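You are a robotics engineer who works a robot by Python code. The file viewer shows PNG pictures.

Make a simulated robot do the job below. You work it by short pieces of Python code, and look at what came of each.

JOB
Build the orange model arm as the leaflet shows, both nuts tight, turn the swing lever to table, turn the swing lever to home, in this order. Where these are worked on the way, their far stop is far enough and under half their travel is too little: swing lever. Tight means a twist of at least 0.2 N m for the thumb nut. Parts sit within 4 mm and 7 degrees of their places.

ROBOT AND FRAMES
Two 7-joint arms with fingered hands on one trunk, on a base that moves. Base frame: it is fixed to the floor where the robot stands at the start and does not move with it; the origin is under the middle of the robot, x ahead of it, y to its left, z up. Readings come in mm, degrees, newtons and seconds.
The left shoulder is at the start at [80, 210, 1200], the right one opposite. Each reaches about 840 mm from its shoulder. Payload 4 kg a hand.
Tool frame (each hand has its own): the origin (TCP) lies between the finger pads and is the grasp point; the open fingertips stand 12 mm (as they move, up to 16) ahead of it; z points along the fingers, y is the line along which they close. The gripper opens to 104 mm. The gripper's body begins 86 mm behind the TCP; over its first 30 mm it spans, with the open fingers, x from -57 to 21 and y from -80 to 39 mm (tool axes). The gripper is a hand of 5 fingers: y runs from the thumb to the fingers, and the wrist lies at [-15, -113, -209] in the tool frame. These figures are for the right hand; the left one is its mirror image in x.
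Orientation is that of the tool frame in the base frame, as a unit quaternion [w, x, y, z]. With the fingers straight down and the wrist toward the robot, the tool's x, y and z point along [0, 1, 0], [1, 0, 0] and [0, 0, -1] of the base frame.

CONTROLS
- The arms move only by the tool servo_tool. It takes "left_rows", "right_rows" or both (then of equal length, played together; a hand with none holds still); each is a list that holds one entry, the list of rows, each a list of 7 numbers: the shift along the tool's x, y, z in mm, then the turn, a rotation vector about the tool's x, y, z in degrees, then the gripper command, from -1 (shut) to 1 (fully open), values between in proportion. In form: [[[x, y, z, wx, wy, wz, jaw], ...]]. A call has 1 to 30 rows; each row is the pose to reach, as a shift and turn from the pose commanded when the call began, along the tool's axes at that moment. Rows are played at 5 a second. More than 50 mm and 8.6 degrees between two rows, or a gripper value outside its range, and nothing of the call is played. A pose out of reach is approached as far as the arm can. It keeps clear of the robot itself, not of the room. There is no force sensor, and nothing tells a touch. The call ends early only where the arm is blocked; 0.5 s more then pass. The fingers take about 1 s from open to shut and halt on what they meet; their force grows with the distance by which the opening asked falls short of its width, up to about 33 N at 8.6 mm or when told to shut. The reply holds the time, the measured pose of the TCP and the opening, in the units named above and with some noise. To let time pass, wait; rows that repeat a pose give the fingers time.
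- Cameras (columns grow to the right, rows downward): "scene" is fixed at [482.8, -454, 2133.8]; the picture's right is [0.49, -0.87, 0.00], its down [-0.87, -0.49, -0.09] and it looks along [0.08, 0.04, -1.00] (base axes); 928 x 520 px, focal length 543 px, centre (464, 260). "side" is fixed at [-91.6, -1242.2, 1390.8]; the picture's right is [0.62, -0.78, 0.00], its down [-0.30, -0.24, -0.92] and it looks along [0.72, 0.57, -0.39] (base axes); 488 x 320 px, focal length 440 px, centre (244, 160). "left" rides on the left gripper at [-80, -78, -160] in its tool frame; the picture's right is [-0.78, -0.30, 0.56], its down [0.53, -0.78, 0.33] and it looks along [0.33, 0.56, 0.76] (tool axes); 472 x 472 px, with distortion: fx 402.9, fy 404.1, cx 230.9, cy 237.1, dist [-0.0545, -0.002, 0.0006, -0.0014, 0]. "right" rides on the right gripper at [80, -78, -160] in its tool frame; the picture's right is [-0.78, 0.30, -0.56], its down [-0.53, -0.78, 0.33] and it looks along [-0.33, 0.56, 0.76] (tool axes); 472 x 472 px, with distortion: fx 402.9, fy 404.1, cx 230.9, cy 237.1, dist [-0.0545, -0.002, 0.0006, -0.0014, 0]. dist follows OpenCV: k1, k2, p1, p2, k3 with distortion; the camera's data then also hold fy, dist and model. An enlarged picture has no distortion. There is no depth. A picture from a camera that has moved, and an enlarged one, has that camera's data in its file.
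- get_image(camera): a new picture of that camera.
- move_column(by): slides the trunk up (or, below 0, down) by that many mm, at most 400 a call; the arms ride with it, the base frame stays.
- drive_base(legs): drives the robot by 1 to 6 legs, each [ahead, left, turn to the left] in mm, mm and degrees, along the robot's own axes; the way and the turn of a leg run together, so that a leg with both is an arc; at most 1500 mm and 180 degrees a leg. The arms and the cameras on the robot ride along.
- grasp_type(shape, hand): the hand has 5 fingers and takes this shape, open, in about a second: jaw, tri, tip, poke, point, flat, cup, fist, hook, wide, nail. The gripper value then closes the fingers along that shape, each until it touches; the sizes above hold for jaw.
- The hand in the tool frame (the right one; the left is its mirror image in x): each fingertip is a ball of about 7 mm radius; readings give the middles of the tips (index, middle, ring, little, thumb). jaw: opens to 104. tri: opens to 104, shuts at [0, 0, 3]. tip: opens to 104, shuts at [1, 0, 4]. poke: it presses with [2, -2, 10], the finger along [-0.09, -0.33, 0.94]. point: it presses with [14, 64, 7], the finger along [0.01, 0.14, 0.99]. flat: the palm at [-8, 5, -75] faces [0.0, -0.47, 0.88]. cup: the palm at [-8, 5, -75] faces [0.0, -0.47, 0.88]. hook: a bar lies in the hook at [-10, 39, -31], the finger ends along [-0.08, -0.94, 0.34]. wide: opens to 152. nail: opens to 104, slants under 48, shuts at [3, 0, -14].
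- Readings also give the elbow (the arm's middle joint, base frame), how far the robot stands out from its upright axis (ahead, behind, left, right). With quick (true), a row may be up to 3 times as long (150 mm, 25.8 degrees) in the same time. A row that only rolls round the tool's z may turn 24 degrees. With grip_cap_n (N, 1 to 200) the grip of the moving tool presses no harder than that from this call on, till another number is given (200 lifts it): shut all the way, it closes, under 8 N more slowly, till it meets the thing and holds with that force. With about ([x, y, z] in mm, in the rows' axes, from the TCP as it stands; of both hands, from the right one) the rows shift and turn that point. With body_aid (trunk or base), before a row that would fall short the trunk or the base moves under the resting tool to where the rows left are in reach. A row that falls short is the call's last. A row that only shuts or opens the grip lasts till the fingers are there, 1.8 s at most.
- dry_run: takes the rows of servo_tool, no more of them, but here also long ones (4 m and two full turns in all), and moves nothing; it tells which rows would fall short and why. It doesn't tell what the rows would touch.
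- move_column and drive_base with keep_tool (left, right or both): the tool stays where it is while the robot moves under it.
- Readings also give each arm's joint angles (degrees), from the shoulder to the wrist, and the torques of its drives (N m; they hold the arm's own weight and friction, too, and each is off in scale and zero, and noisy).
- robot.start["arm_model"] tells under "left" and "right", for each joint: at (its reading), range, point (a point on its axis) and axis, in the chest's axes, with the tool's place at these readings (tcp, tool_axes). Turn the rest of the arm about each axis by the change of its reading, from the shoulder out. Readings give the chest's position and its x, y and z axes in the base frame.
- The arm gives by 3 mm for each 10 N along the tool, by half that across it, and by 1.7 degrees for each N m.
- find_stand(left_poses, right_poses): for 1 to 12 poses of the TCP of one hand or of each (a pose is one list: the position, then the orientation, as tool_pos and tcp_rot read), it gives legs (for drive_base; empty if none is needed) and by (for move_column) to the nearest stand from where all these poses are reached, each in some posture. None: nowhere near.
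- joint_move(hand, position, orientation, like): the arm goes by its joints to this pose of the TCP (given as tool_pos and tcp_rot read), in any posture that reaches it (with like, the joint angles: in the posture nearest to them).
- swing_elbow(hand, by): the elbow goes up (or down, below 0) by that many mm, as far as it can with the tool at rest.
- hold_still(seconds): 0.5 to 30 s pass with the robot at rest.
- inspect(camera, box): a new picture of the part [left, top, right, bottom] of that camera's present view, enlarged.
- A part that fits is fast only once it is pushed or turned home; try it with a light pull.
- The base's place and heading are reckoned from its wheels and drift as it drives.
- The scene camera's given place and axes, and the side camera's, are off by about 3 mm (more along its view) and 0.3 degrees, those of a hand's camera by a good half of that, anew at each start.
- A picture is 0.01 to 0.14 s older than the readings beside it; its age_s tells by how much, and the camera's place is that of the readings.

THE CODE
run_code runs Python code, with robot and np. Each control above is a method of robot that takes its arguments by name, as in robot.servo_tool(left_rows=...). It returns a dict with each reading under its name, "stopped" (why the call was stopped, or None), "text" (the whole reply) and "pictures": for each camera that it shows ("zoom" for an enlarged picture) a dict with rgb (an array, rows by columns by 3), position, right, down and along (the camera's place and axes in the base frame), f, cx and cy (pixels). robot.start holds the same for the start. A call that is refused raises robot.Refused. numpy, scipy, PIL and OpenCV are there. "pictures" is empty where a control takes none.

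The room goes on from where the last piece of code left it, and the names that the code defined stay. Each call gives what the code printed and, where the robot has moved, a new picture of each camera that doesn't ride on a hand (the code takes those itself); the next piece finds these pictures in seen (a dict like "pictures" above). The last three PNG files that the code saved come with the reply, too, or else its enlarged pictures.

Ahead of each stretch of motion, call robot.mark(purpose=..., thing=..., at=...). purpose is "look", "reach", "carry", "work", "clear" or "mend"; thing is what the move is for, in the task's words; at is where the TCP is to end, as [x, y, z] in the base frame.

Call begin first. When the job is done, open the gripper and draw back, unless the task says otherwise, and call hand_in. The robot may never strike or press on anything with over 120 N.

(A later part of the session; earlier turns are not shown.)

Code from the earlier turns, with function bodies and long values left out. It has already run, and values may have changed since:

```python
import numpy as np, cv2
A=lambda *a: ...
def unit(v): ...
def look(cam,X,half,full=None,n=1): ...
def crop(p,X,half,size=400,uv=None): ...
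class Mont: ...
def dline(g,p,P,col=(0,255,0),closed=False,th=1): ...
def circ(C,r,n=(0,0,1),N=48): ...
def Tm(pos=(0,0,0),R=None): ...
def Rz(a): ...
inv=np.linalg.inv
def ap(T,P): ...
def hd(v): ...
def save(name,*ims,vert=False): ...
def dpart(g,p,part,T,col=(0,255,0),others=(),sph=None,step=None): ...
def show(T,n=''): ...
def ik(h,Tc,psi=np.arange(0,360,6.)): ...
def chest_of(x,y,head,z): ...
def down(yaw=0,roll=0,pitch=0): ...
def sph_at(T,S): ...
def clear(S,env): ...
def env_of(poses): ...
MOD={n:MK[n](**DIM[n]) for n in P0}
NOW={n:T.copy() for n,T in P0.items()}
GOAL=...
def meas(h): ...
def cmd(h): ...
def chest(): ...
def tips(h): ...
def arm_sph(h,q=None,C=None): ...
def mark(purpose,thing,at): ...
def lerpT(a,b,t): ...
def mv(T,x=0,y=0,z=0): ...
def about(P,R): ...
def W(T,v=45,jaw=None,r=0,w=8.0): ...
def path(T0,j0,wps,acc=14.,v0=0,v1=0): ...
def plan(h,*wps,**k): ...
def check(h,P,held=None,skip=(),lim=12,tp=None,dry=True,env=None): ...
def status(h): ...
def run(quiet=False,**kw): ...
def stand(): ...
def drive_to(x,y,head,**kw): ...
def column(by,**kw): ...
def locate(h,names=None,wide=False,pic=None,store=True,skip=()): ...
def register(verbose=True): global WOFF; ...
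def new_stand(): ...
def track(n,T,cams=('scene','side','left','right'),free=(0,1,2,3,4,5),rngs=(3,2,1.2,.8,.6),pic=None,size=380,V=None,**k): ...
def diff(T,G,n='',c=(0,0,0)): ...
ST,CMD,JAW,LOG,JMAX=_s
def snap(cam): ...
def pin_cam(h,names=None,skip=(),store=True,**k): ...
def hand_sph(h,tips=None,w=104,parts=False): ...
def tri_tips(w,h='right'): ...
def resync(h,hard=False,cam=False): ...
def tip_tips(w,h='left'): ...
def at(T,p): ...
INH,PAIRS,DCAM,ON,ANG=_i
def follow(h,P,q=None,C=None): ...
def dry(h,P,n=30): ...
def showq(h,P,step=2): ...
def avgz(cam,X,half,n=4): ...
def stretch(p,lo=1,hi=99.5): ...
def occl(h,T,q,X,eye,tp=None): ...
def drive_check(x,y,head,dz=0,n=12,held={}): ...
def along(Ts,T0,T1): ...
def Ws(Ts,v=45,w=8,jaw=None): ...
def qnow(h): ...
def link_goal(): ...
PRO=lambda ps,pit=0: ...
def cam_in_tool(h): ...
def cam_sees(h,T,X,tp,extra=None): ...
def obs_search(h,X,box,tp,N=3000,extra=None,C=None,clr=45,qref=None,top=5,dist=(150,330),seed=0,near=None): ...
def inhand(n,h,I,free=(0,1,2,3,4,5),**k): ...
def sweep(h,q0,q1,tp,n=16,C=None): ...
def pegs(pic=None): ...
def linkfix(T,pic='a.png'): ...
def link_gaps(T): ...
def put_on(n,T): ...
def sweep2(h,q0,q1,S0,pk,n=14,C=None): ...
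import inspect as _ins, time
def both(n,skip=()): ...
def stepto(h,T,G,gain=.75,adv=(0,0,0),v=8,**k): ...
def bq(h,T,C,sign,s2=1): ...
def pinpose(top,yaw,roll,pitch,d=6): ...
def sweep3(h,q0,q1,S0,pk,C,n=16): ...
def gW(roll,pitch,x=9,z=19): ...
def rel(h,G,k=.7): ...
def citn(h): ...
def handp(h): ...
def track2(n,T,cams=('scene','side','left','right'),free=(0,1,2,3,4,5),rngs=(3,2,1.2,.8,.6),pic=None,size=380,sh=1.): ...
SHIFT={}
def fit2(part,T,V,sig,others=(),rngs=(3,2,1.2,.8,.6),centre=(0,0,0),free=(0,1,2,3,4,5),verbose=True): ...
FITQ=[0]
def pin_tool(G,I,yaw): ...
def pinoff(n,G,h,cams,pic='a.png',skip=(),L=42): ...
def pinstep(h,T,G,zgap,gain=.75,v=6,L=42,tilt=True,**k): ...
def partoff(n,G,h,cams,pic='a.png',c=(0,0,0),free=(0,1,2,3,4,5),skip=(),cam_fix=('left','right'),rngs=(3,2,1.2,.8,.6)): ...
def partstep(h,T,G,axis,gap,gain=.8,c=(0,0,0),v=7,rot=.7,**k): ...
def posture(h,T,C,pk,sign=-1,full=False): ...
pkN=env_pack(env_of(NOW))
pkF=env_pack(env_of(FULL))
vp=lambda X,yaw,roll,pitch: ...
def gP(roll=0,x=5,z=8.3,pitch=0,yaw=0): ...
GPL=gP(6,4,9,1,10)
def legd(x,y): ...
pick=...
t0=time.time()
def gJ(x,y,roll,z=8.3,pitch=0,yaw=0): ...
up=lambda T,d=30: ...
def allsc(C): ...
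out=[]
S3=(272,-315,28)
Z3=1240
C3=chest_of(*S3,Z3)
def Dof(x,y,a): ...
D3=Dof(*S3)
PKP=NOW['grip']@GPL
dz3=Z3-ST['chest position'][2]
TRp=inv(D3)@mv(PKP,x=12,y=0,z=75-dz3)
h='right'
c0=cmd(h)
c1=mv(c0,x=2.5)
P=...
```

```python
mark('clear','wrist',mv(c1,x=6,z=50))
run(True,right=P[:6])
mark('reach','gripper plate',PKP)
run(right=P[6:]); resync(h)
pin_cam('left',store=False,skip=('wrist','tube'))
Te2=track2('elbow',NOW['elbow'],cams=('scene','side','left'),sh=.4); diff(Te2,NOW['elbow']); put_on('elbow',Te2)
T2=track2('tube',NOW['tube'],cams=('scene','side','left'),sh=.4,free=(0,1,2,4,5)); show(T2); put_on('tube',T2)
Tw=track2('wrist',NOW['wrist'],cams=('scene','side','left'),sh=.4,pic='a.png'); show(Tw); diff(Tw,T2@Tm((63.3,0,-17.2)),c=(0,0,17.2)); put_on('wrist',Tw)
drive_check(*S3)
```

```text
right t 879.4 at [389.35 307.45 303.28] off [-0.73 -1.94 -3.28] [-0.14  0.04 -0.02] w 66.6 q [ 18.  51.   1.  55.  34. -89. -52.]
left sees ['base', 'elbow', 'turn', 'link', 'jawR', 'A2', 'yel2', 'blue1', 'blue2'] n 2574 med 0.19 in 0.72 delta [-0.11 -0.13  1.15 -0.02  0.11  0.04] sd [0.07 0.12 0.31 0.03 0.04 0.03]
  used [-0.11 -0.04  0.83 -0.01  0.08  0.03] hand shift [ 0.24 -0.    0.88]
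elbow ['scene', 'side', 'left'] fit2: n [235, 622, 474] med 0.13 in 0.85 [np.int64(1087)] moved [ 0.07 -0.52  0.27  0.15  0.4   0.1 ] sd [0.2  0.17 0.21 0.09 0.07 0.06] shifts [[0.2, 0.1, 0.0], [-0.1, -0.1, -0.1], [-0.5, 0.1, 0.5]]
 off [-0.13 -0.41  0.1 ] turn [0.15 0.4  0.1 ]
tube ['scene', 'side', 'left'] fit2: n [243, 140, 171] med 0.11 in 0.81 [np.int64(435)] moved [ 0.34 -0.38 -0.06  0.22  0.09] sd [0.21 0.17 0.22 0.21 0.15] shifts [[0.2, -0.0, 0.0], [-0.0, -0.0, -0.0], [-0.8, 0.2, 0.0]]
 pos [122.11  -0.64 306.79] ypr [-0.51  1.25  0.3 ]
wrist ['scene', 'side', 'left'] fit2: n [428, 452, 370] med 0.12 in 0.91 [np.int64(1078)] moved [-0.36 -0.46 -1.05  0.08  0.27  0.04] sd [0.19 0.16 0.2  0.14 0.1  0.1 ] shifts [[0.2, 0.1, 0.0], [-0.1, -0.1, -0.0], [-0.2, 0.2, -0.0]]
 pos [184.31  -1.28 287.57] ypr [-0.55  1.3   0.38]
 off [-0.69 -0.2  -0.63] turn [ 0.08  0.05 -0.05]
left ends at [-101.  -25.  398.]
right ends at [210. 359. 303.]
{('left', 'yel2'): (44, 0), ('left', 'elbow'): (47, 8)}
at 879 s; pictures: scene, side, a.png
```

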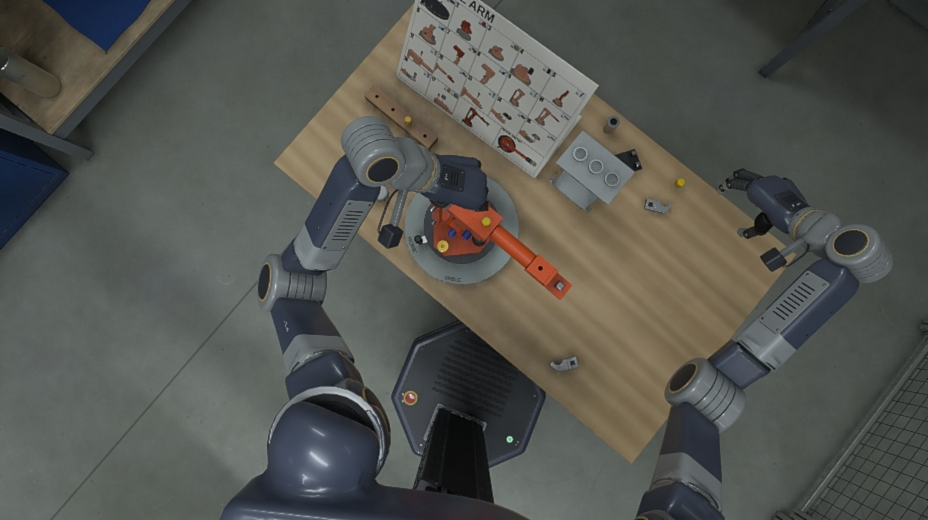

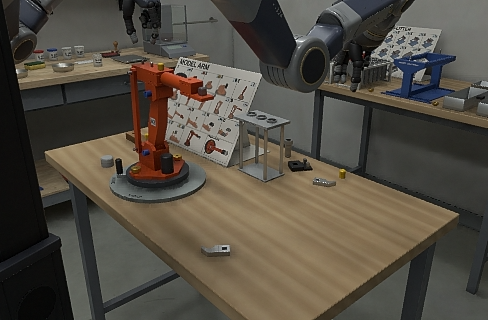

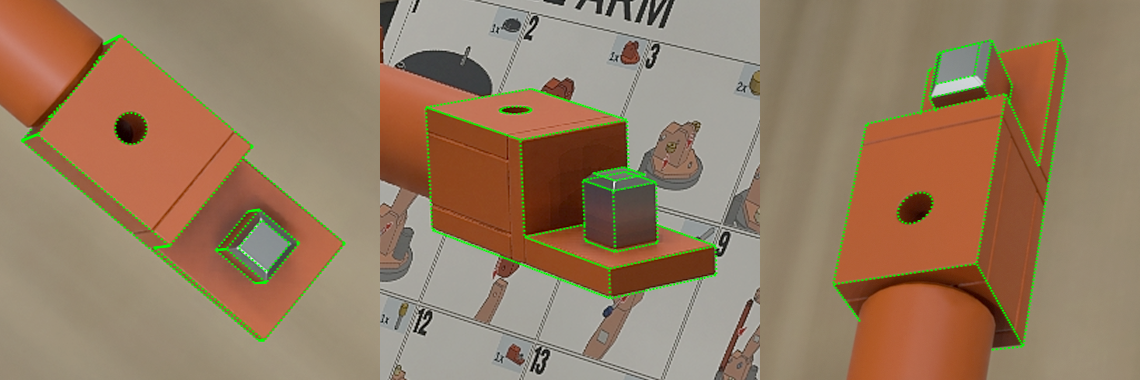

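```python
mark('reach','gripper plate',PKP)
drive_to(*S3)
new_stand(); DCAM.clear()
locate('left',wide=True); locate('right',wide=True); register(); resync('left',hard=True); resync('right',hard=True)
print(stand()[:2,3],hd(stand()[:3,0])-90); status('left'); status('right')
save('a.png',snap('left')['rgb'],snap('right')['rgb'])
```

```text
drove [70.22 32.13] 10.378146603506613 stopped None now [ 270.69 -312.4 ] 27.421826738510106
left sees ['elbow', 'base', 'link', 'turn', 'foot', 'yel1', 'yel2', 'A2', 'blue2'] n 2869 med 0.21 in 0.69 delta [ 0.64  1.99 -1.71 -0.04 -0.07 -0.09] sd [0.11 0.13 0.32 0.03 0.04 0.07]
right sees ['grip', 'vial'] n 722 med 0.11 in 0.87 delta [ 0.16  0.55 -0.68  0.02 -0.13  0.08] sd [0.18 0.23 0.98 0.54 0.56 0.18]
mount L [ 1.13 -1.25  0.81  0.11 -0.17 -0.38] [0.16 0.15 0.19 0.02 0.02 0.02]
mount R [ 0.36  0.51  1.64 -0.07  0.13  0.06] [0.16 0.15 0.2  0.02 0.02 0.02]
world [-1.42 -0.69 -0.46  0.03  0.03  0.12] stand [-4.31 -0.82 -0.19 -0.01 -0.01 -0.2 ] shift at turntable [ 0.02  1.55 -0.73]
  res right 2 [-0.64 -0.19 -0.06  0.03  0.   -0.01]
  res left 2 [ 0.   -0.14  1.63 -0.11  0.1   0.04]
  res left 3 [ 0.58  0.36 -0.91 -0.02 -0.03 -0.03]
  res right 3 [-0.26 -0.78  0.08  0.04 -0.1   0.13]
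[ 270.47 -311.15] 27.365507820830274
left t 881.1 at [-103.91  -18.06  394.62] off [0. 0. 0.] [0. 0. 0.] w 31.1 q [  52.   51.  -49.  102.   79. -104.  -40.]
right t 881.1 at [211.   364.37 302.86] off [0. 0. 0.] [0. 0. 0.] w 67.0 q [ 17.  51.   1.  55.  34. -89. -52.]
at 881 s; pictures: scene, side, a.png
```

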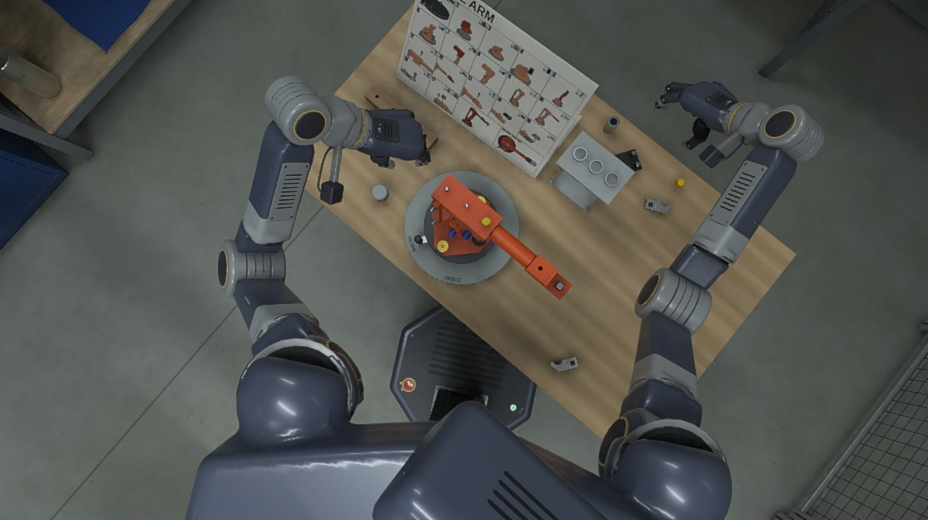

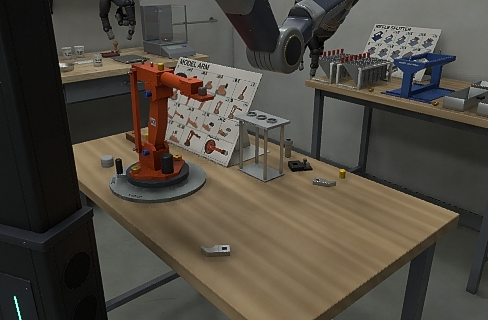

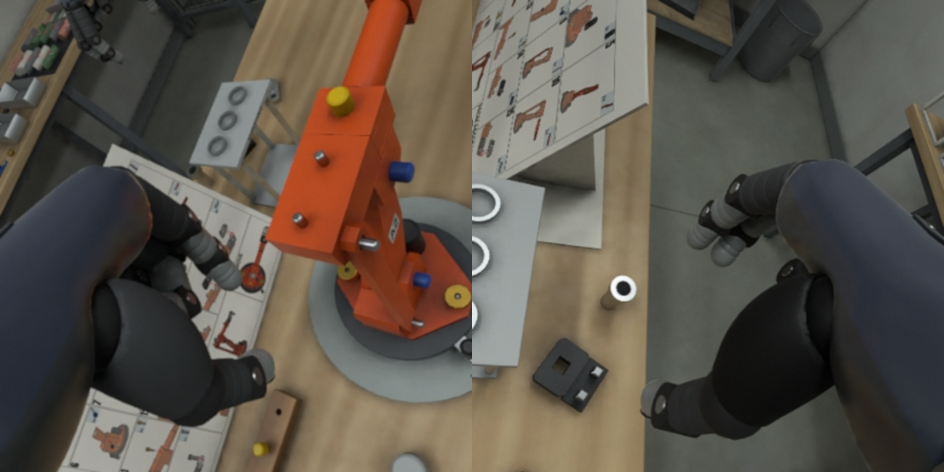

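```python
Tg=track2('grip',NOW['grip'],cams=('scene','side','right'),free=(0,1,5),pic='a.png'); diff(Tg,NOW['grip']); NOW['grip']=Tg
PKP=Tg@GPL; dz3=Z3-ST['chest position'][2]
PKY=Tm((NOW['yel1'][0,3],NOW['yel1'][1,3],46.7),down(5))
TLh=mv(PKY,z=42-dz3); c0=cmd('left')
PL=plan('left',W(at(lerpT(c0,TLh,.5),(-190,45,385)),v=45,r=60),W(TLh,v=35,jaw=32))
check('left',PL,tp=lambda j:tip_tips(j,'left'),lim=50)
TRh=mv(PKP,x=3,z=45-dz3); PR=plan('right',W(TRh,v=20,jaw=68)); check('right',PR,tp=lambda j:tri_tips(j,'right'),lim=50)
Sx={'L':np.vstack([sph_at(TLh,hand_sph('left',tip_tips(32,'left'))),arm_sph('left',follow('left',PL)[-1][0])]),'R':np.vstack([sph_at(TRh,hand_sph('right',tri_tips(68,'right'))),arm_sph('right',follow('right',PR)[-1][0])])}
for k,S in Sx.items():
    for dz in (-60,-120,-170,dz3): print(k,round(dz),{n:round(float(v.min())) for n,v in clear(sph_at(Tm((0,0,dz)),S),env_of(NOW)).items() if v.min()<60})
```

```text
grip ['scene', 'side', 'right'] fit2: n [297, 502, 532] med 0.11 in 0.84 [np.int64(1076)] moved [-0.04  0.07 -0.1 ] sd [0.17 0.18 0.09] shifts [[0.0, -0.0, -0.0], [-0.0, -0.0, 0.0], [0.3, 0.5, 0.2]]
 off [-0.06  0.08  0.  ] turn [ 0.   0.  -0.1]
left 9 rows; margin 15 end q [ 44.  54. -54.  72.  51. -70. -13.] gaps {}
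  dry: every row is in reach
right 3 rows; margin 27 end q [ 17.  50.   0.  52.  35. -85. -54.] gaps {}
  dry: every row is in reach
L -60 {}
L -120 {}
L -170 {}
L -220 {'rack': 54, 'yel1': 30}
R -60 {'stab': 35}
R -120 {'stab': 28}
R -170 {'stab': 27, 'vial': 38}
R -220 {'table': 46, 'stab': 24, 'grip': 24, 'jawR': 37, 'vial': 16}
at 881 s; pictures: scene, side, a.png
```

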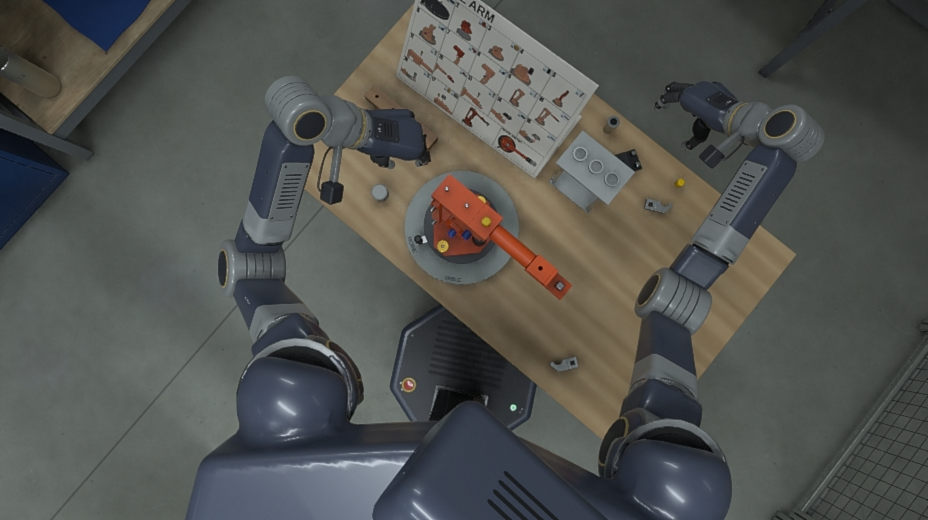

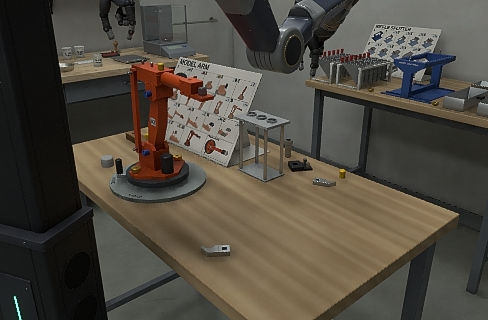

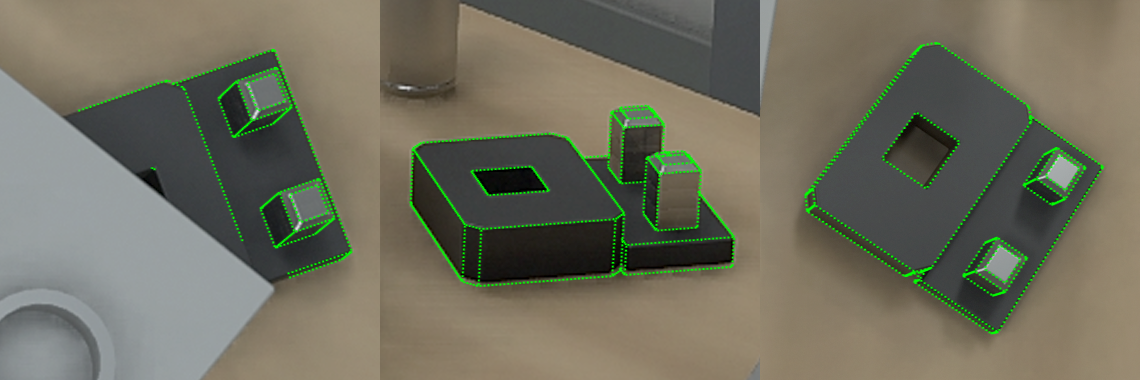

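```python
TRh=mv(PKP,x=4,z=52-dz3); PR=plan('right',W(TRh,v=10,jaw=66))
mark('reach','yellow pin',PKY)
run(left=PL,right=PR)
column(dz3); resync('left',hard=True); resync('right',hard=True); DCAM.clear()
Ty=track('yel1',NOW['yel1'],cams=('left',),free=(0,1),pic='a.png'); diff(Ty,NOW['yel1'])
Tg=track('grip',NOW['grip'],cams=('right',),free=(0,1,5),pic='b.png'); diff(Tg,NOW['grip'])
print(handp('left')[:3,3],handp('right')[:3,3]); status('left'); status('right')
X=A(200,340,90); save('c.png',crop(look('scene',X,130),X,130,520)['rgb'],crop(look('side',X,130),X,130,520)['rgb'],snap('right')['rgb'])
```

```text
left t 883.3 at [-250.92  109.19  310.89] off [ 3.71 -1.35  2.29] [-0.05 -0.08  0.1 ] w 31.1 q [ 43.  52. -50.  73.  49. -72. -15.]
right t 883.3 at [202.67 361.02 283.96] off [ 1.77 -0.66 -0.43] [-0.1  -0.04  0.07] w 65.8 q [ 16.  50.   1.  54.  34. -86. -53.]
column None [284.6, -562.1, 1240.9]
yel1 ['left'] fit: n [91] med 0.11 in 0.91 moved [0.44 1.84] sd [0.14 0.13] 
 off [0.44 1.84 0.  ] turn [0. 0. 0.]
grip ['right'] fit: n [363] med 0.14 in 0.86 moved [ 1.95  0.69 -0.04] sd [0.08 0.08 0.19] 
 off [1.94 0.7  0.  ] turn [ 0.    0.   -0.04]
[-249.72  109.18   91.1 ] [204.5  360.58  66.74]
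left t 886.5 at [-251.87  109.19   91.69] off [0. 0. 0.] [0. 0. 0.] w 31.1 q [ 43.  52. -51.  73.  49. -71. -15.]
right t 886.5 at [202.65 361.5   66.16] off [0. 0. 0.] [0. 0. 0.] w 65.8 q [ 16.  50.   1.  54.  34. -86. -54.]
at 886 s; pictures: scene, side, a.png, b.png, c.png
```

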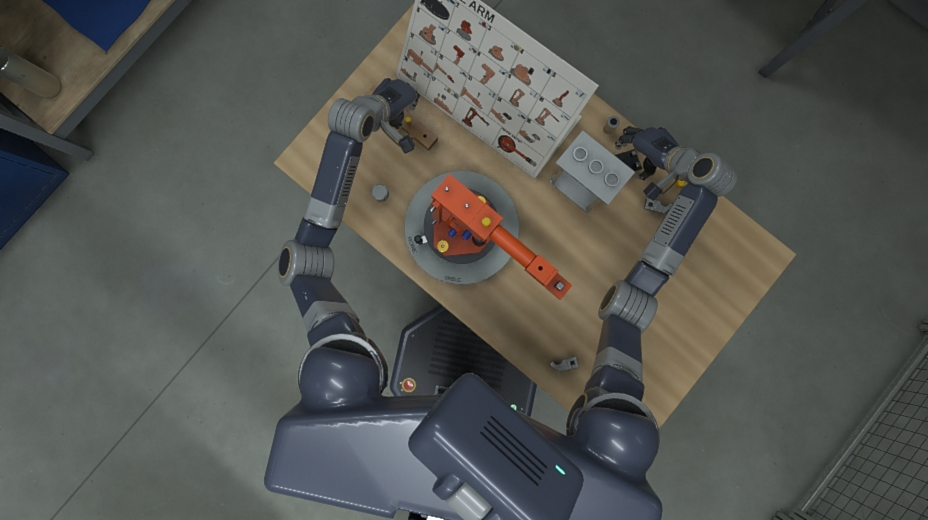

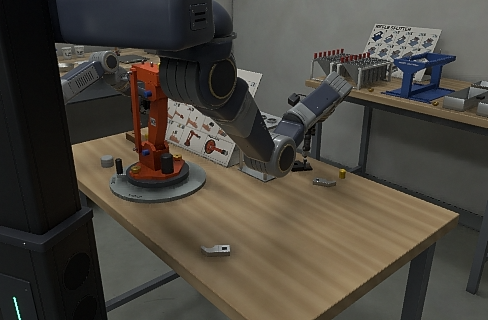

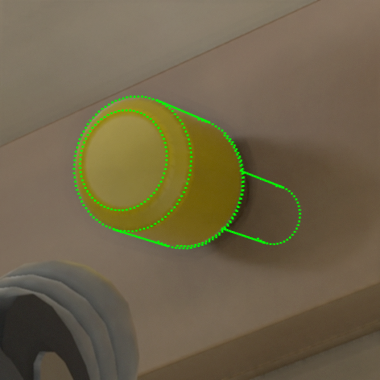

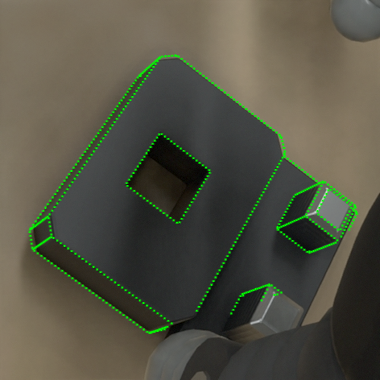

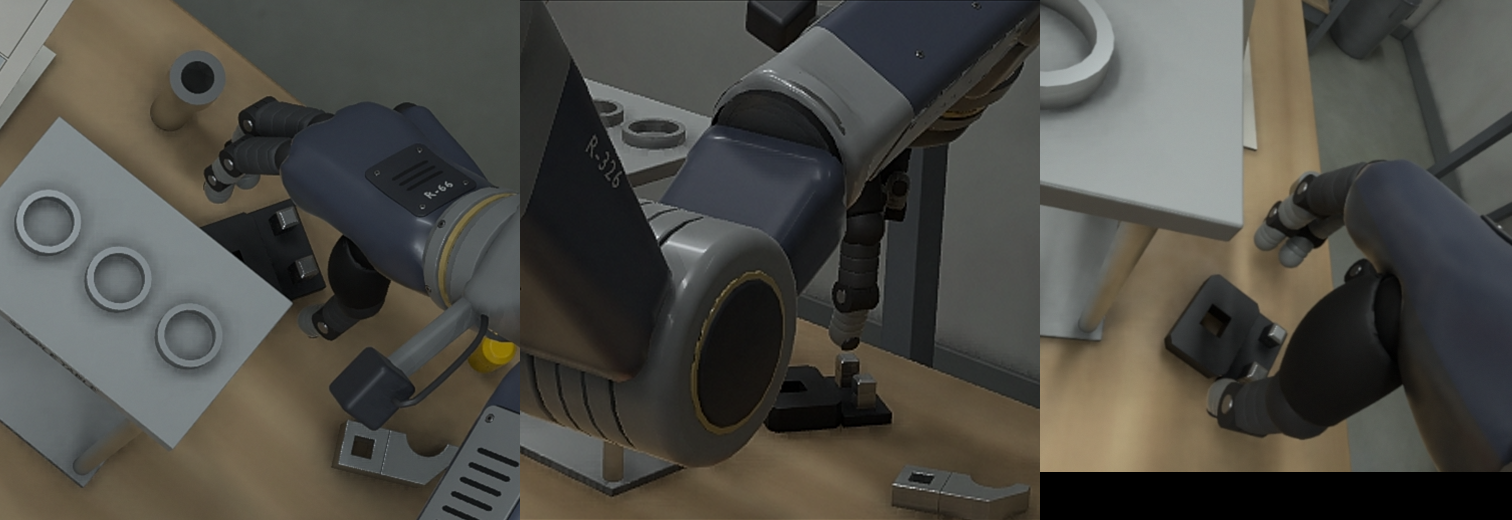

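```python
def relp(h,G):
    """command that takes the hand, as its camera places it, to G; height from both readings"""
    H=handp(h); H[2,3]=(H[2,3]+meas(h)[2,3])/2; T=G.copy(); T[:3,3]=cmd(h)[:3,3]+G[:3,3]-H[:3,3]; return T
PKY2=Tm((Ty[0,3],Ty[1,3],46.7),down(5)); PKP2=Tg@GPL
TL1=relp('left',PKY2); TR1=relp('right',PKP2)
PL=plan('left',W(mv(TL1,z=18),v=14,r=8),W(TL1,v=10)); PR=plan('right',W(mv(TR1,z=22),v=14,r=8),W(TR1,v=9))
check('right',PR,tp=lambda j:tri_tips(j,'right'),lim=25)
run(right=PR,left=PL); resync('left'); resync('right')
Ty=track('yel1',Ty,cams=('left',),free=(0,1)); print(ap(inv(Ty)@handp('left'),tips('left'))[[0,4]])
Tg=track('grip',Tg,cams=('right',),free=(0,1,5)); print(ap(inv(Tg)@handp('right'),tips('right')))
c=ap(Tg,(10,0,10)); ps=[crop(look('left',Ty[:3,3],40),Ty[:3,3],35,400)]+[crop(look(k,c,65),c,60,400) for k in('side','right','scene')]
Mont(ps,4,'a.png',lambda g,p,i:None,.7)
```

```text
right 6 rows; margin 30 end q [ 16.  49.   0.  45.  35. -78. -58.] gaps {'stab/wrist': (24.2, 0), 'vial/f1': (11.3, 5), 'grip/tip': (5.8, 5), 'table/tip': (0.9, 5), 'stab/cam': (15.1, 3)}
  dry: every row is in reach
left t 888.6 at [-256.47  112.63   46.69] off [-0.13  0.25 -0.3 ] [ 0.18  0.03 -0.15] w 31.1 q [ 42.  49. -51.  68.  48. -65. -19.]
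right t 888.6 at [197.77 364.18  11.87] off [ 0.79  0.89 -0.34] [-0.09  0.07 -0.  ] w 65.9 q [ 16.  48.   1.  46.  34. -78. -58.]
yel1 ['left'] fit: n [89] med 0.10 in 0.92 moved [0.12 0.8 ] sd [0.14 0.13] 
[[ -3.61  22.07  -6.48]
 [  0.08 -24.83  -5.31]]
grip ['right'] fit: n [226] med 0.10 in 0.88 moved [-1.43  0.8   0.04] sd [0.11 0.09 0.29] 
[[-11.35  40.26  11.22]
 [  6.8   42.37  10.6 ]
 [ 36.05  -0.51  64.49]
 [ 49.34   0.4   71.02]
 [ 11.43 -38.66   9.66]]
at 889 s; pictures: scene, side, a.png
```

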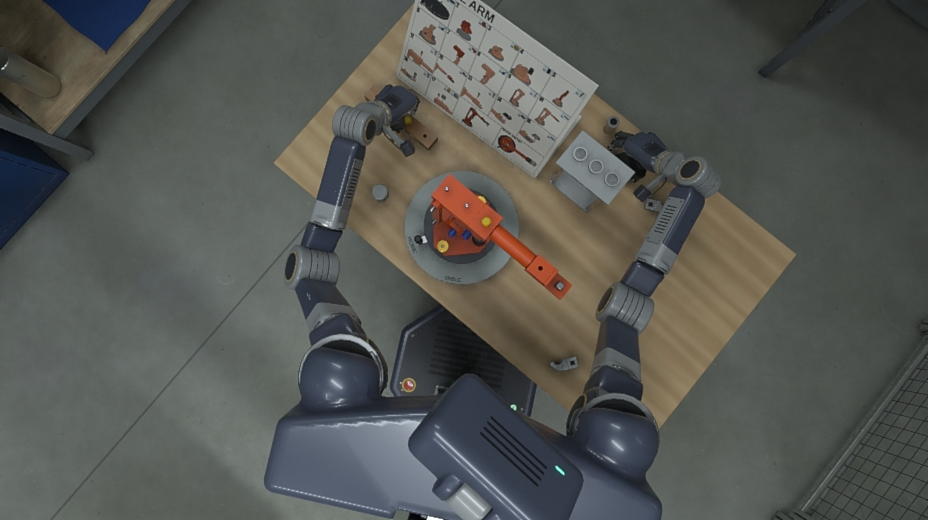

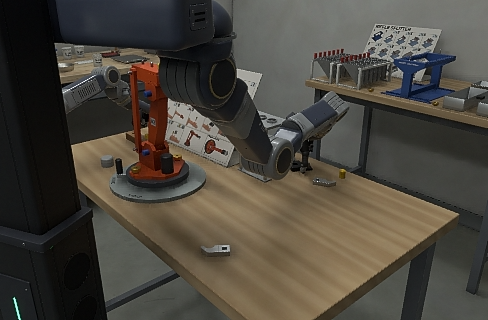

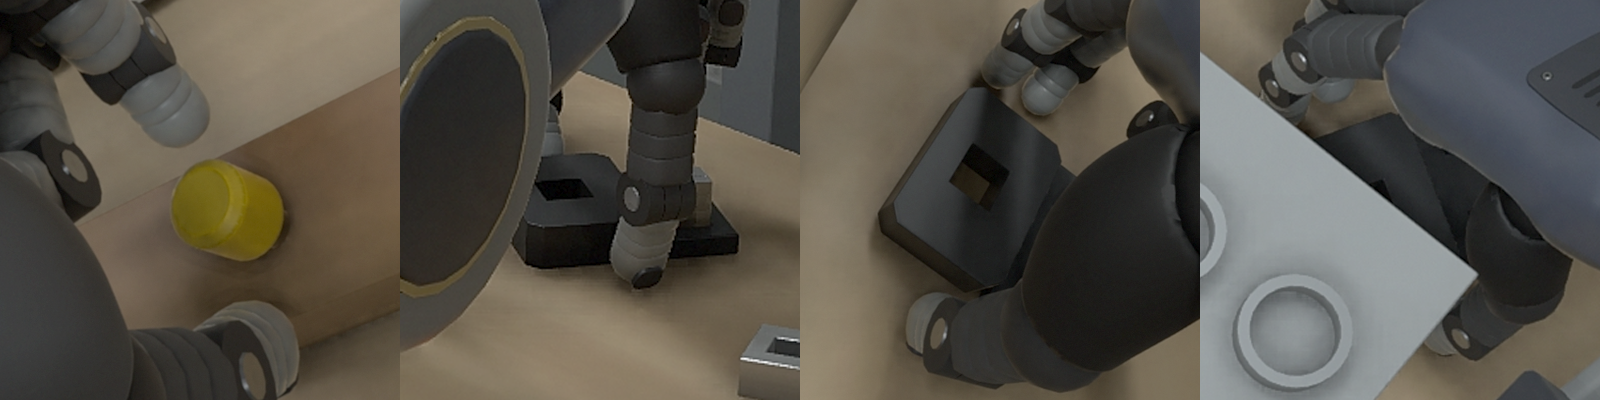

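```python
TL1=mv(cmd('left'),1.4,.9,0)
run(left=[(TL1,24),(TL1,0)],grip_cap_n=12)
TR1=mv(cmd('right'),0.6,-.3,-1.6)
mark('reach','gripper plate',TR1)
run(right=[(TR1,62),(TR1,55),(TR1,0)],grip_cap_n=20)
Ty2=track('yel1',Ty,cams=('left',),free=(0,1,3,4),pic='a.png'); diff(Ty2,Ty); print(ap(inv(Ty2)@handp('left'),tips('left'))[[0,4]])
best=None
for a in (0,5,10):
    Tx=track2('grip',Tg@about((5,0,0),Rz(a)),cams=('right','side'),rngs=(4,3,2,1.2,.8,.6))
    if best is None or FITQ[0]>best[0]: best=(FITQ[0],Tx)
Tg2=track2('grip',best[1],cams=('right','side'),pic='b.png',size=450); diff(Tg2,Tg); print(ap(inv(mv(Tg2,*SHIFT['right']))@handp('right'),tips('right')))
```

```text
left t 890.3 at [-254.77  113.86   46.69] off [ 0.25  0.4  -0.14] [ 0.09  0.02 -0.07] w 12.1 q [ 42.  49. -51.  68.  48. -65. -19.]
right t 891.6 at [197.36 364.21  11.77] off [-0.65  0.74  1.35] [-0.09 -0.3   0.02] w 46.4 q [ 16.  48.   1.  46.  34. -78. -58.]
yel1 ['left'] fit: n [51] med 0.07 in 0.98 moved [-1.74 -0.66  1.17 -0.56] sd [0.39 0.4  1.61 1.4 ] 
 off [-1.95 -1.09  0.  ] turn [ 1.17 -0.56  0.  ]
[[  2.89  12.16  -5.53]
 [  3.18 -12.72  -4.57]]
grip ['right', 'side'] fit2: n [179, 191] med 0.12 in 0.75 [np.int64(265)] moved [-3.46 -0.16  0.03 -0.79 -0.1   2.6 ] sd [0.76 0.86 0.52 0.31 0.33 0.26] shifts [[0.8, 0.2, -0.6], [-0.0, -0.0, 0.0]]
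grip ['right', 'side'] fit2: n [177, 193] med 0.11 in 0.75 [np.int64(262)] moved [-2.76 -0.54  0.01 -0.79 -0.11 -2.37] sd [0.75 0.85 0.52 0.3  0.34 0.26] shifts [[0.8, 0.2, -0.6], [-0.0, -0.0, 0.0]]
grip ['right', 'side'] fit2: n [178, 192] med 0.12 in 0.75 [np.int64(266)] moved [-1.94 -0.94  0.05 -0.81 -0.16 -7.37] sd [0.76 0.86 0.52 0.3  0.35 0.26] shifts [[0.8, 0.2, -0.6], [-0.0, -0.0, 0.0]]
grip ['right', 'side'] fit2: n [176, 190] med 0.12 in 0.78 [np.int64(270)] moved [-0.08  0.12 -0.1   0.01  0.06 -0.  ] sd [0.75 0.84 0.52 0.34 0.33 0.25] shifts [[0.9, 0.2, -0.6], [-0.0, -0.0, 0.0]]
 off [-2.94 -0.56  0.12] turn [-0.8  -0.03  2.63]
[[ -8.7   31.01  10.56]
 [  8.54  31.84  10.96]
 [ 37.19  -3.18  74.78]
 [ 47.37  -3.15  78.65]
 [  7.74 -29.47  10.01]]
at 892 s; pictures: scene, side, a.png, b.png
```

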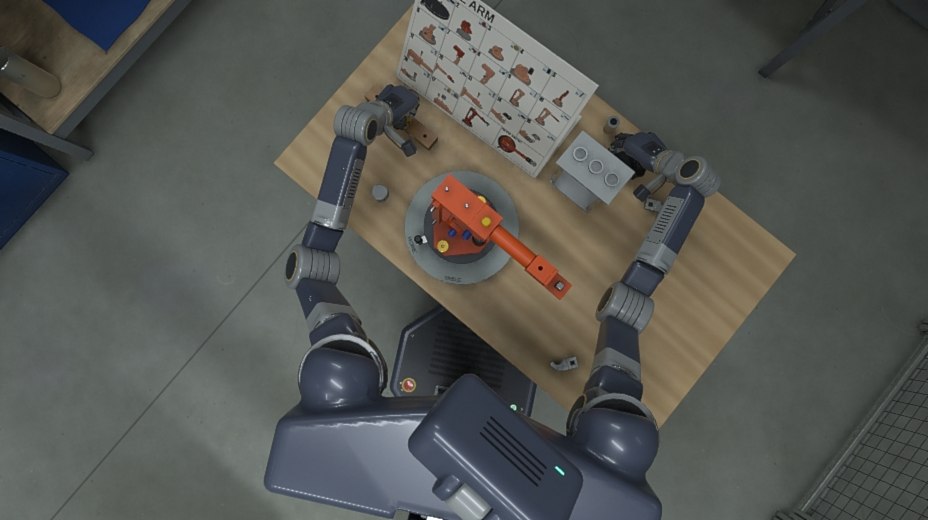

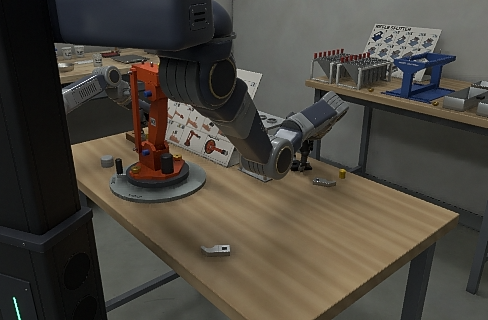

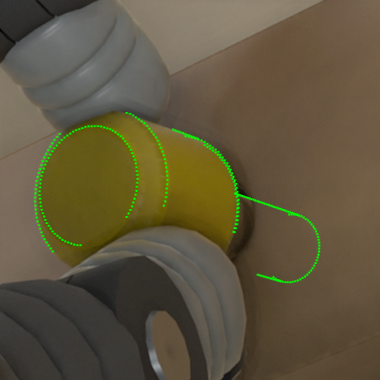

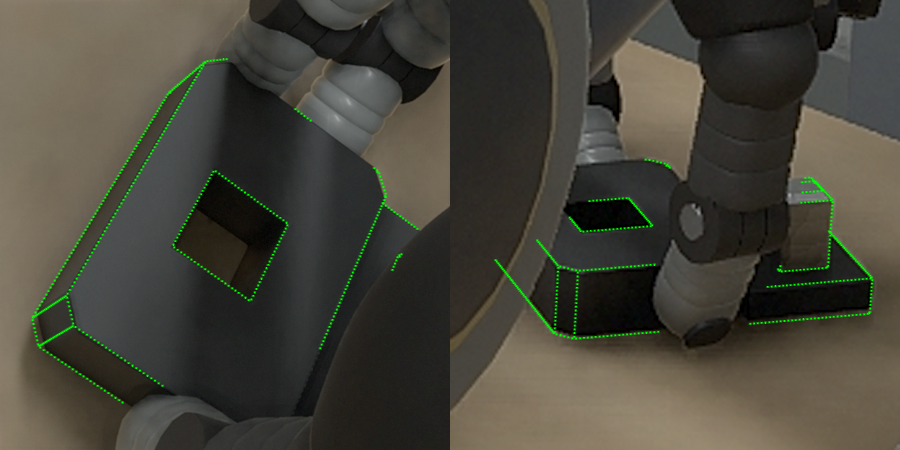

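```python
print((inv(handp('left'))@Ty2).round(2)); print(tips('left'))
Ty3=track('yel1',Ty2,cams=('left',),free=(0,1,2,3,4)); print((inv(handp('left'))@Ty3).round(2))
H=handp('left'); X=ap(H,(0,0,6)); p=avgz('left',X,26,4)
Mont([stretch(crop(p,X,24,600))],1,'a.png',lambda g,p:[dline(g,p,circ(c_,7,unit(c_-p['position'])),(255,0,255),True) for c_ in ap(H,tips('left'))[[0,4]]]+[dpart(g,p,MOD['yel1'],Ty3)],.8)
print(H[:3,3],meas('left')[:3,3],NOW['yel1'][:3,3])
```

```text
[[-1.   -0.09  0.02  1.85]
 [-0.09  1.    0.   -0.84]
 [-0.02  0.   -1.   -1.59]
 [ 0.    0.    0.    1.  ]]
[[ -2.2  11.    3.9]
 [  7.7  -3.2 -59.4]
 [ 25.1  -5.4 -64.7]
 [ 36.5  -4.2 -70. ]
 [ -0.3 -13.8   2.9]]
yel1 ['left'] fit: n [55] med 0.08 in 0.95 moved [ 0.57 -0.48  1.32  0.53  0.3 ] sd [1.65 1.46 3.69 1.71 1.62] 
[[-1.   -0.09  0.02  1.23]
 [-0.09  1.   -0.01 -1.57]
 [-0.01 -0.01 -1.   -2.91]
 [ 0.    0.    0.    1.  ]]
[-254.24  113.1    47.36] [-254.86  113.84   46.59] [-254.63  110.54   48.94]
at 892 s; pictures: a.png
```

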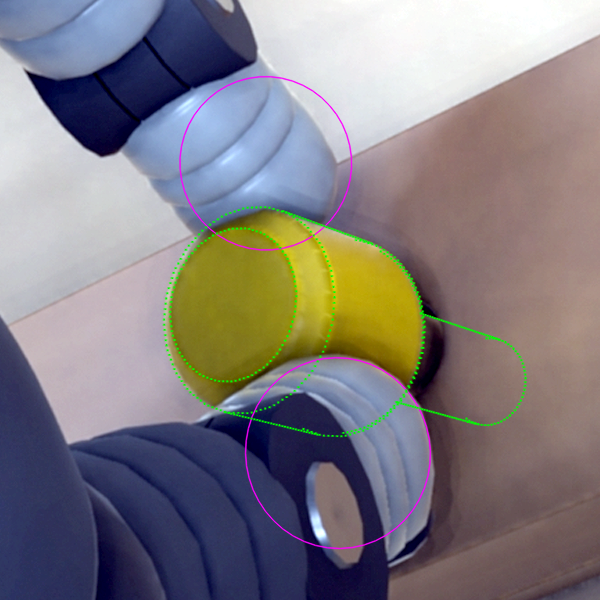

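```python
INH['yel1']=inv(handp('left'))@Ty2; INH['grip']=inv(handp('right'))@mv(Tg2,*SHIFT['right'])
GOAL['grip']=NOW['wrist']@Tm((47.9,0,8)); GOAL['yel1']=NOW['wrist']@Tm((0,0,34.4+16))
mark('carry','yellow pin',GOAL['yel1'])
column(1460-ST['chest position'][2]); resync('left',hard=True); resync('right',hard=True); DCAM.clear()
NOW['yel1']=handp('left')@INH['yel1']; NOW['grip']=handp('right')@INH['grip']
Ty4=track('yel1',NOW['yel1'],cams=('left',),free=(0,1,3,4),pic='a.png'); INH['yel1']=inv(handp('left'))@Ty4; print(INH['yel1'].round(3)); NOW['yel1']=Ty4
Tg3=track2('grip',NOW['grip'],cams=('right','side','scene'),pic='b.png'); diff(Tg3,NOW['grip']); show(Tg3); NOW['grip']=Tg3; INH['grip']=inv(handp('right'))@mv(Tg3,*SHIFT['right'])
print(ap(inv(INH['grip']),tips('right')))
eye=snap('side')['position']
def armocc(h,T,C,X,pk):
    s,q,g=posture(h,T,C,pk,full=True); Tc=inv(C)@T; Q,m,E=ik(h,Tc,np.arange(0,360,6.)); k=(Q[:,5]<0)&(Q[:,1]>-20)&(np.abs(Q[:,2])<60); i=np.where(k,E[:,2],1e9).argmin()
    S=np.vstack([arm_sph(h,Q[i],C),[[*ap(C,(77,-210,60)),105]]]); d=eye-X; L=np.linalg.norm(d,axis=1); d=d/L[:,None]; v=S[None,:,:3]-X[:,None]; t=np.clip((v*d[:,None]).sum(2),0,L[:,None])
    return round((np.linalg.norm(v-t[...,None]*d[:,None],axis=2)-S[None,:,3]).min()),round(m[i])
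Xs=A([(232,0,300),(300,0,305),(185,0,330)])
for S in [(380,-510,30),(330,-520,20),(300,-520,15),(280,-540,8),(260,-520,10),(240,-520,5),(280,-500,10)]:
    C=chest_of(*S,1460); print(S,armocc('right',up(GOAL['grip']@inv(INH['grip'])),C,Xs,pkN),armocc('right',up(GOAL['jawR']@gJ(32,-4.8,5)),C,Xs,pkN),{k:round(v) for k,v in allsc(C).items()})
```

```text
column None [286.6, -562.2, 1456.8]
yel1 ['left'] fit: n [71] med 0.09 in 0.89 moved [ 0.54 -0.12  0.17 -0.45] sd [0.14 0.15 0.52 0.5 ] 
[[-1.   -0.09  0.03  1.49]
 [-0.09  1.    0.   -1.05]
 [-0.03 -0.   -1.   -1.58]
 [ 0.    0.    0.    1.  ]]
grip ['right', 'side', 'scene'] fit2: n [171, 278, 260] med 0.13 in 0.74 [np.int64(494)] moved [-0.63 -2.34 -0.62  0.08  0.69 -0.8 ] sd [0.2  0.24 0.25 0.22 0.24 0.17] shifts [[0.9, 2.0, 0.1], [-0.2, -0.1, -0.0], [0.1, 0.1, 0.0]]
 off [-0.94 -2.23 -0.55] turn [ 0.08  0.69 -0.8 ]
 pos [194.37 357.36 216.31] ypr [60.81  1.1   0.15]
[[ -8.97  31.04  10.65]
 [  9.7   31.    10.7 ]
 [ 36.4   -1.09  76.93]
 [ 48.66  -0.97  80.36]
 [  8.22 -30.04  10.88]]
(380, -510, 30) (11, 19) (8, 12) {'plate': 32, 'jawR': 28, 'jawL': 51, 'vial': 39, 'pin': 45}
(330, -520, 20) (29, 21) (27, 15) {'plate': 37, 'jawR': 32, 'jawL': 48, 'vial': 46, 'pin': 47}
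(300, -520, 15) (39, 22) (37, 16) {'plate': 37, 'jawR': 35, 'jawL': 48, 'vial': 49, 'pin': 48}
(280, -540, 8) (54, 26) (49, 20) {'plate': 41, 'jawR': 41, 'jawL': 47, 'vial': 50, 'pin': 48}
(260, -520, 10) (52, 23) (47, 17) {'plate': 40, 'jawR': 35, 'jawL': 45, 'vial': 50, 'pin': 48}
(240, -520, 5) (59, 24) (53, 19) {'plate': 41, 'jawR': 38, 'jawL': 44, 'vial': 50, 'pin': 49}
(280, -500, 10) (41, 22) (39, 16) {'plate': 37, 'jawR': 34, 'jawL': 45, 'vial': 48, 'pin': 49}
at 895 s; pictures: scene, side, a.png, b.png
```

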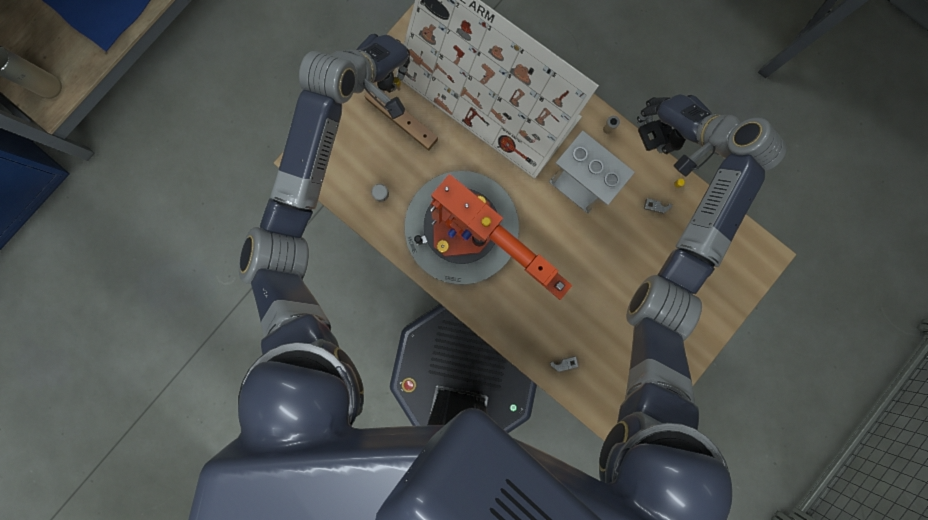

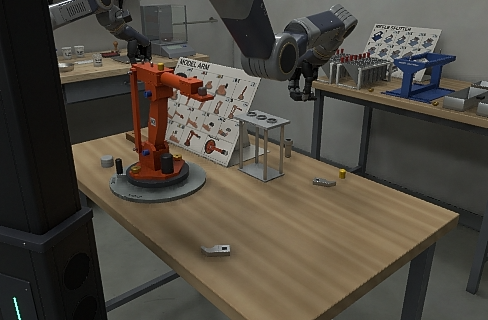

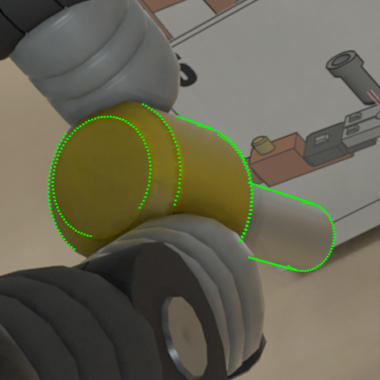

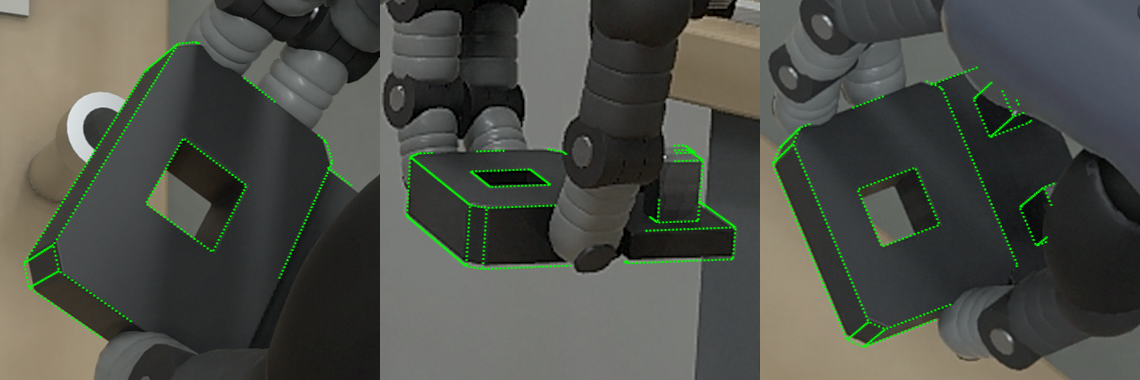

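```python
S4=(300,-535,14)
D4=drive_check(*S4,held={'left':'yel1','right':'grip'})
```

```text
left ends at [-113.    2.  265.]
right ends at [385. 140. 228.]
{('left', 'yel1'): (-3, 0), ('left', 'elbow'): (40, 11), ('left', 'link'): (48, 11), ('right', 'stab'): (38, 2), ('right', 'grip'): (-12, 2)}
at 895 s; pictures: none, as the robot has not moved
```

```python
mark('carry','yellow pin',GOAL['yel1'])
drive_to(*S4)
new_stand(); DCAM.clear()
NOW['yel1']=handp('left')@INH['yel1']; NOW['grip']=handp('right')@INH['grip']
locate('left',wide=True,skip=('yel1','grip')); locate('right',wide=True,skip=('yel1','grip')); register(); resync('left',hard=True); resync('right',hard=True)
NOW['yel1']=handp('left')@INH['yel1']; NOW['grip']=handp('right')@INH['grip']
print(stand()[:2,3],hd(stand()[:3,0])-90); status('left'); status('right')
Tg3=track2('grip',NOW['grip'],cams=('right','side','scene'),pic='b.png'); diff(Tg3,NOW['grip']); NOW['grip']=Tg3
```

```text
drove [-220.     51.79] -13.365509832039123 stopped None now [ 301.59 -532.98] 14.665507086712225
left sees ['link', 'elbow', 'base', 'turn', 'foot', 'vial', 'gcap'] n 1497 med 0.15 in 0.73 delta [-0.49 -1.41  1.18  0.01 -0.03  0.02] sd [0.07 0.18 0.26 0.03 0.04 0.03]
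right sees ['foot', 'turn', 'vial', 'base', 'nut1'] n 535 med 0.15 in 0.81 delta [ 1.71 -0.96  0.76 -0.23 -0.42  0.19] sd [0.83 0.21 1.02 0.25 0.22 0.18]
mount L [ 1.06 -1.23  0.79  0.11 -0.16 -0.38] [0.16 0.15 0.19 0.02 0.02 0.02]
mount R [ 0.35  0.51  1.65 -0.08  0.14  0.06] [0.16 0.15 0.2  0.02 0.02 0.02]
world [-1.43 -0.66 -0.42  0.04  0.02  0.12] stand [-5.37 -2.09  0.07  0.01 -0.   -0.2 ] shift at turntable [-0.28 -1.18  0.47]
  res left 3 [ 0.61  0.4  -0.98 -0.02 -0.02 -0.04]
  res right 3 [-0.31 -0.79  0.02  0.04 -0.08  0.13]
  res left 4 [-0.18 -0.22  0.64 -0.01 -0.03  0.02]
  res right 4 [ 1.92  0.17  0.33 -0.25 -0.41  0.2 ]
[ 301.31 -534.11] 14.666326314643072
left t 897.2 at [-116.01    3.57  266.81] off [0. 0. 0.] [0. 0. 0.] w 11.4 q [ 42.  49. -52.  68.  48. -66. -18.]
right t 897.2 at [382.72 143.63 230.87] off [0. 0. 0.] [0. 0. 0.] w 45.0 q [ 16.  48.   1.  46.  34. -79. -58.]
grip ['right', 'side', 'scene'] fit2: n [183, 386, 196] med 0.13 in 0.84 [np.int64(622)] moved [ 1.45 -0.41  0.15 -0.35 -0.12  0.02] sd [0.19 0.21 0.24 0.29 0.24 0.17] shifts [[-1.4, 0.3, 0.0], [-0.1, -0.1, -0.0], [0.1, 0.1, 0.0]]
 off [ 1.48 -0.48  0.2 ] turn [-0.35 -0.12  0.02]
at 897 s; pictures: scene, side, b.png
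```

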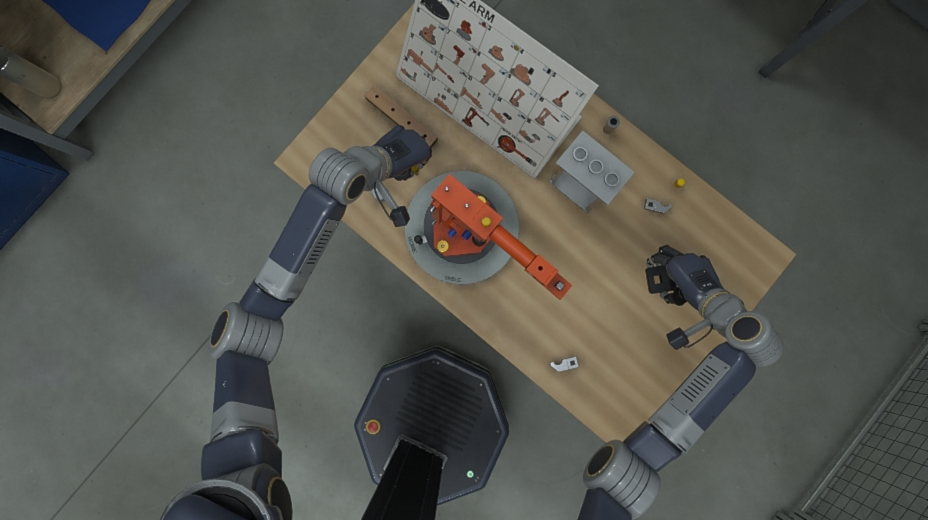

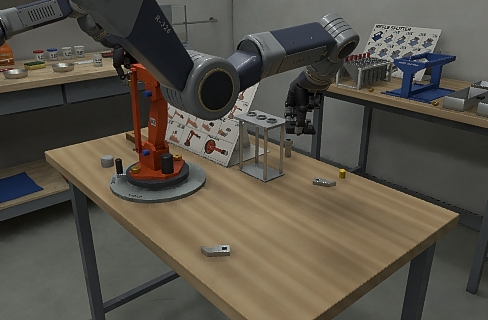

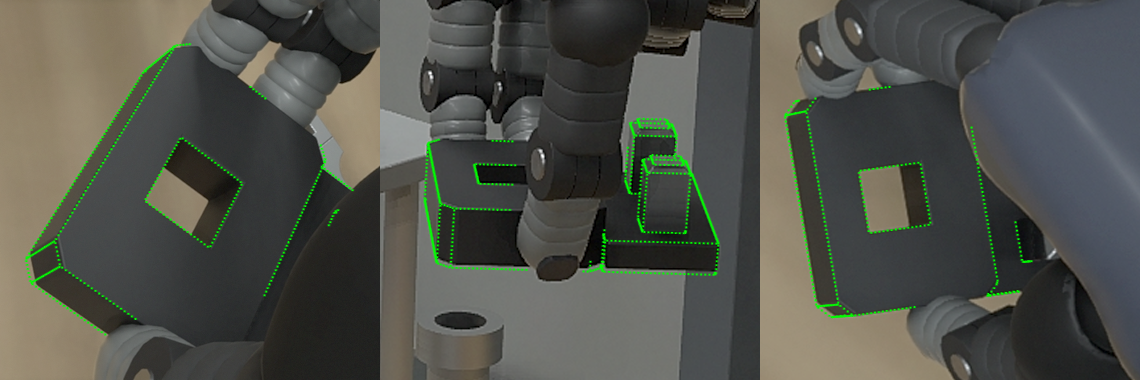

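```python
GY=GOAL['yel1']; h='left'
PY=pin_tool(GY,INH['yel1'],-62); HY=pin_tool(GY@Tm((0,0,26+13)),INH['yel1'],-62); c0=cmd(h)
PL=plan(h,W(at(lerpT(c0,HY,.15),(-112,-12,418)),v=42,r=75),W(at(lerpT(c0,HY,.9),(160,-5,416)),v=45,r=30),W(HY,v=16))
check(h,PL,held=('yel1',INH['yel1']),lim=45); showq(h,PL,3); print(dry(h,PL+[(PY,0)]))
r0=cmd('right'); PG=GOAL['grip']@inv(INH['grip']); RWt=at(lerpT(r0,PG,.6),(372,25,335))
PR=plan('right',W(RWt,v=22),acc=6.)
check('right',PR,held=('grip',INH['grip']),lim=45); q=follow('right',PR)[-1][0]
print(occl('right',RWt,q,A([(185,0,325),(185,0,375)]),eye))
Sa=np.vstack([sph_at(PY,hand_sph('left',tips('left'))),arm_sph('left',follow('left',PL+[(PY,0)])[-1][0])]); Sb=np.vstack([sph_at(RWt,hand_sph('right',tips('right'))),arm_sph('right',q)])
print((np.linalg.norm(Sa[:,None,:3]-Sb[None,:,:3],axis=2)-Sa[:,None,3]-Sb[None,:,3]).min())
```

```text
left 14 rows; margin 27 end q [ 10.  60. -46.  73.  63. -84. -34.] gaps {'elbow/f0': (42.0, 1), 'elbow/held': (38.3, 5), 'yel2/held': (34.7, 7), 'wrist/held': (13.0, 13), 'tube/held': (19.6, 13), 'wrist/tip': (42.4, 13), 'tube/tip': (44.4, 13)}
  dry: every row is in reach
   [-116.    3.  274.] [ 42  50 -52  68  49 -66 -18] 49
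   [-111.   -7.  368.] [ 42  59 -47  74  55 -79 -18] 36
   [ -4.  -9. 417.] [ 33  62 -45  80  61 -87 -21] 28
   [128.  -6. 416.] [ 17  63 -45  78  63 -88 -26] 27
   [184.  -3. 381.] [ 10  61 -46  73  63 -84 -33] 31
every row is in reach
right 11 rows; margin 20 end q [ 10.  28.   0. 101.  19. -95. -13.] gaps {}
  dry: every row is in reach
-39.03481101543806
121.08556045976253
at 897 s; pictures: scene, side
```

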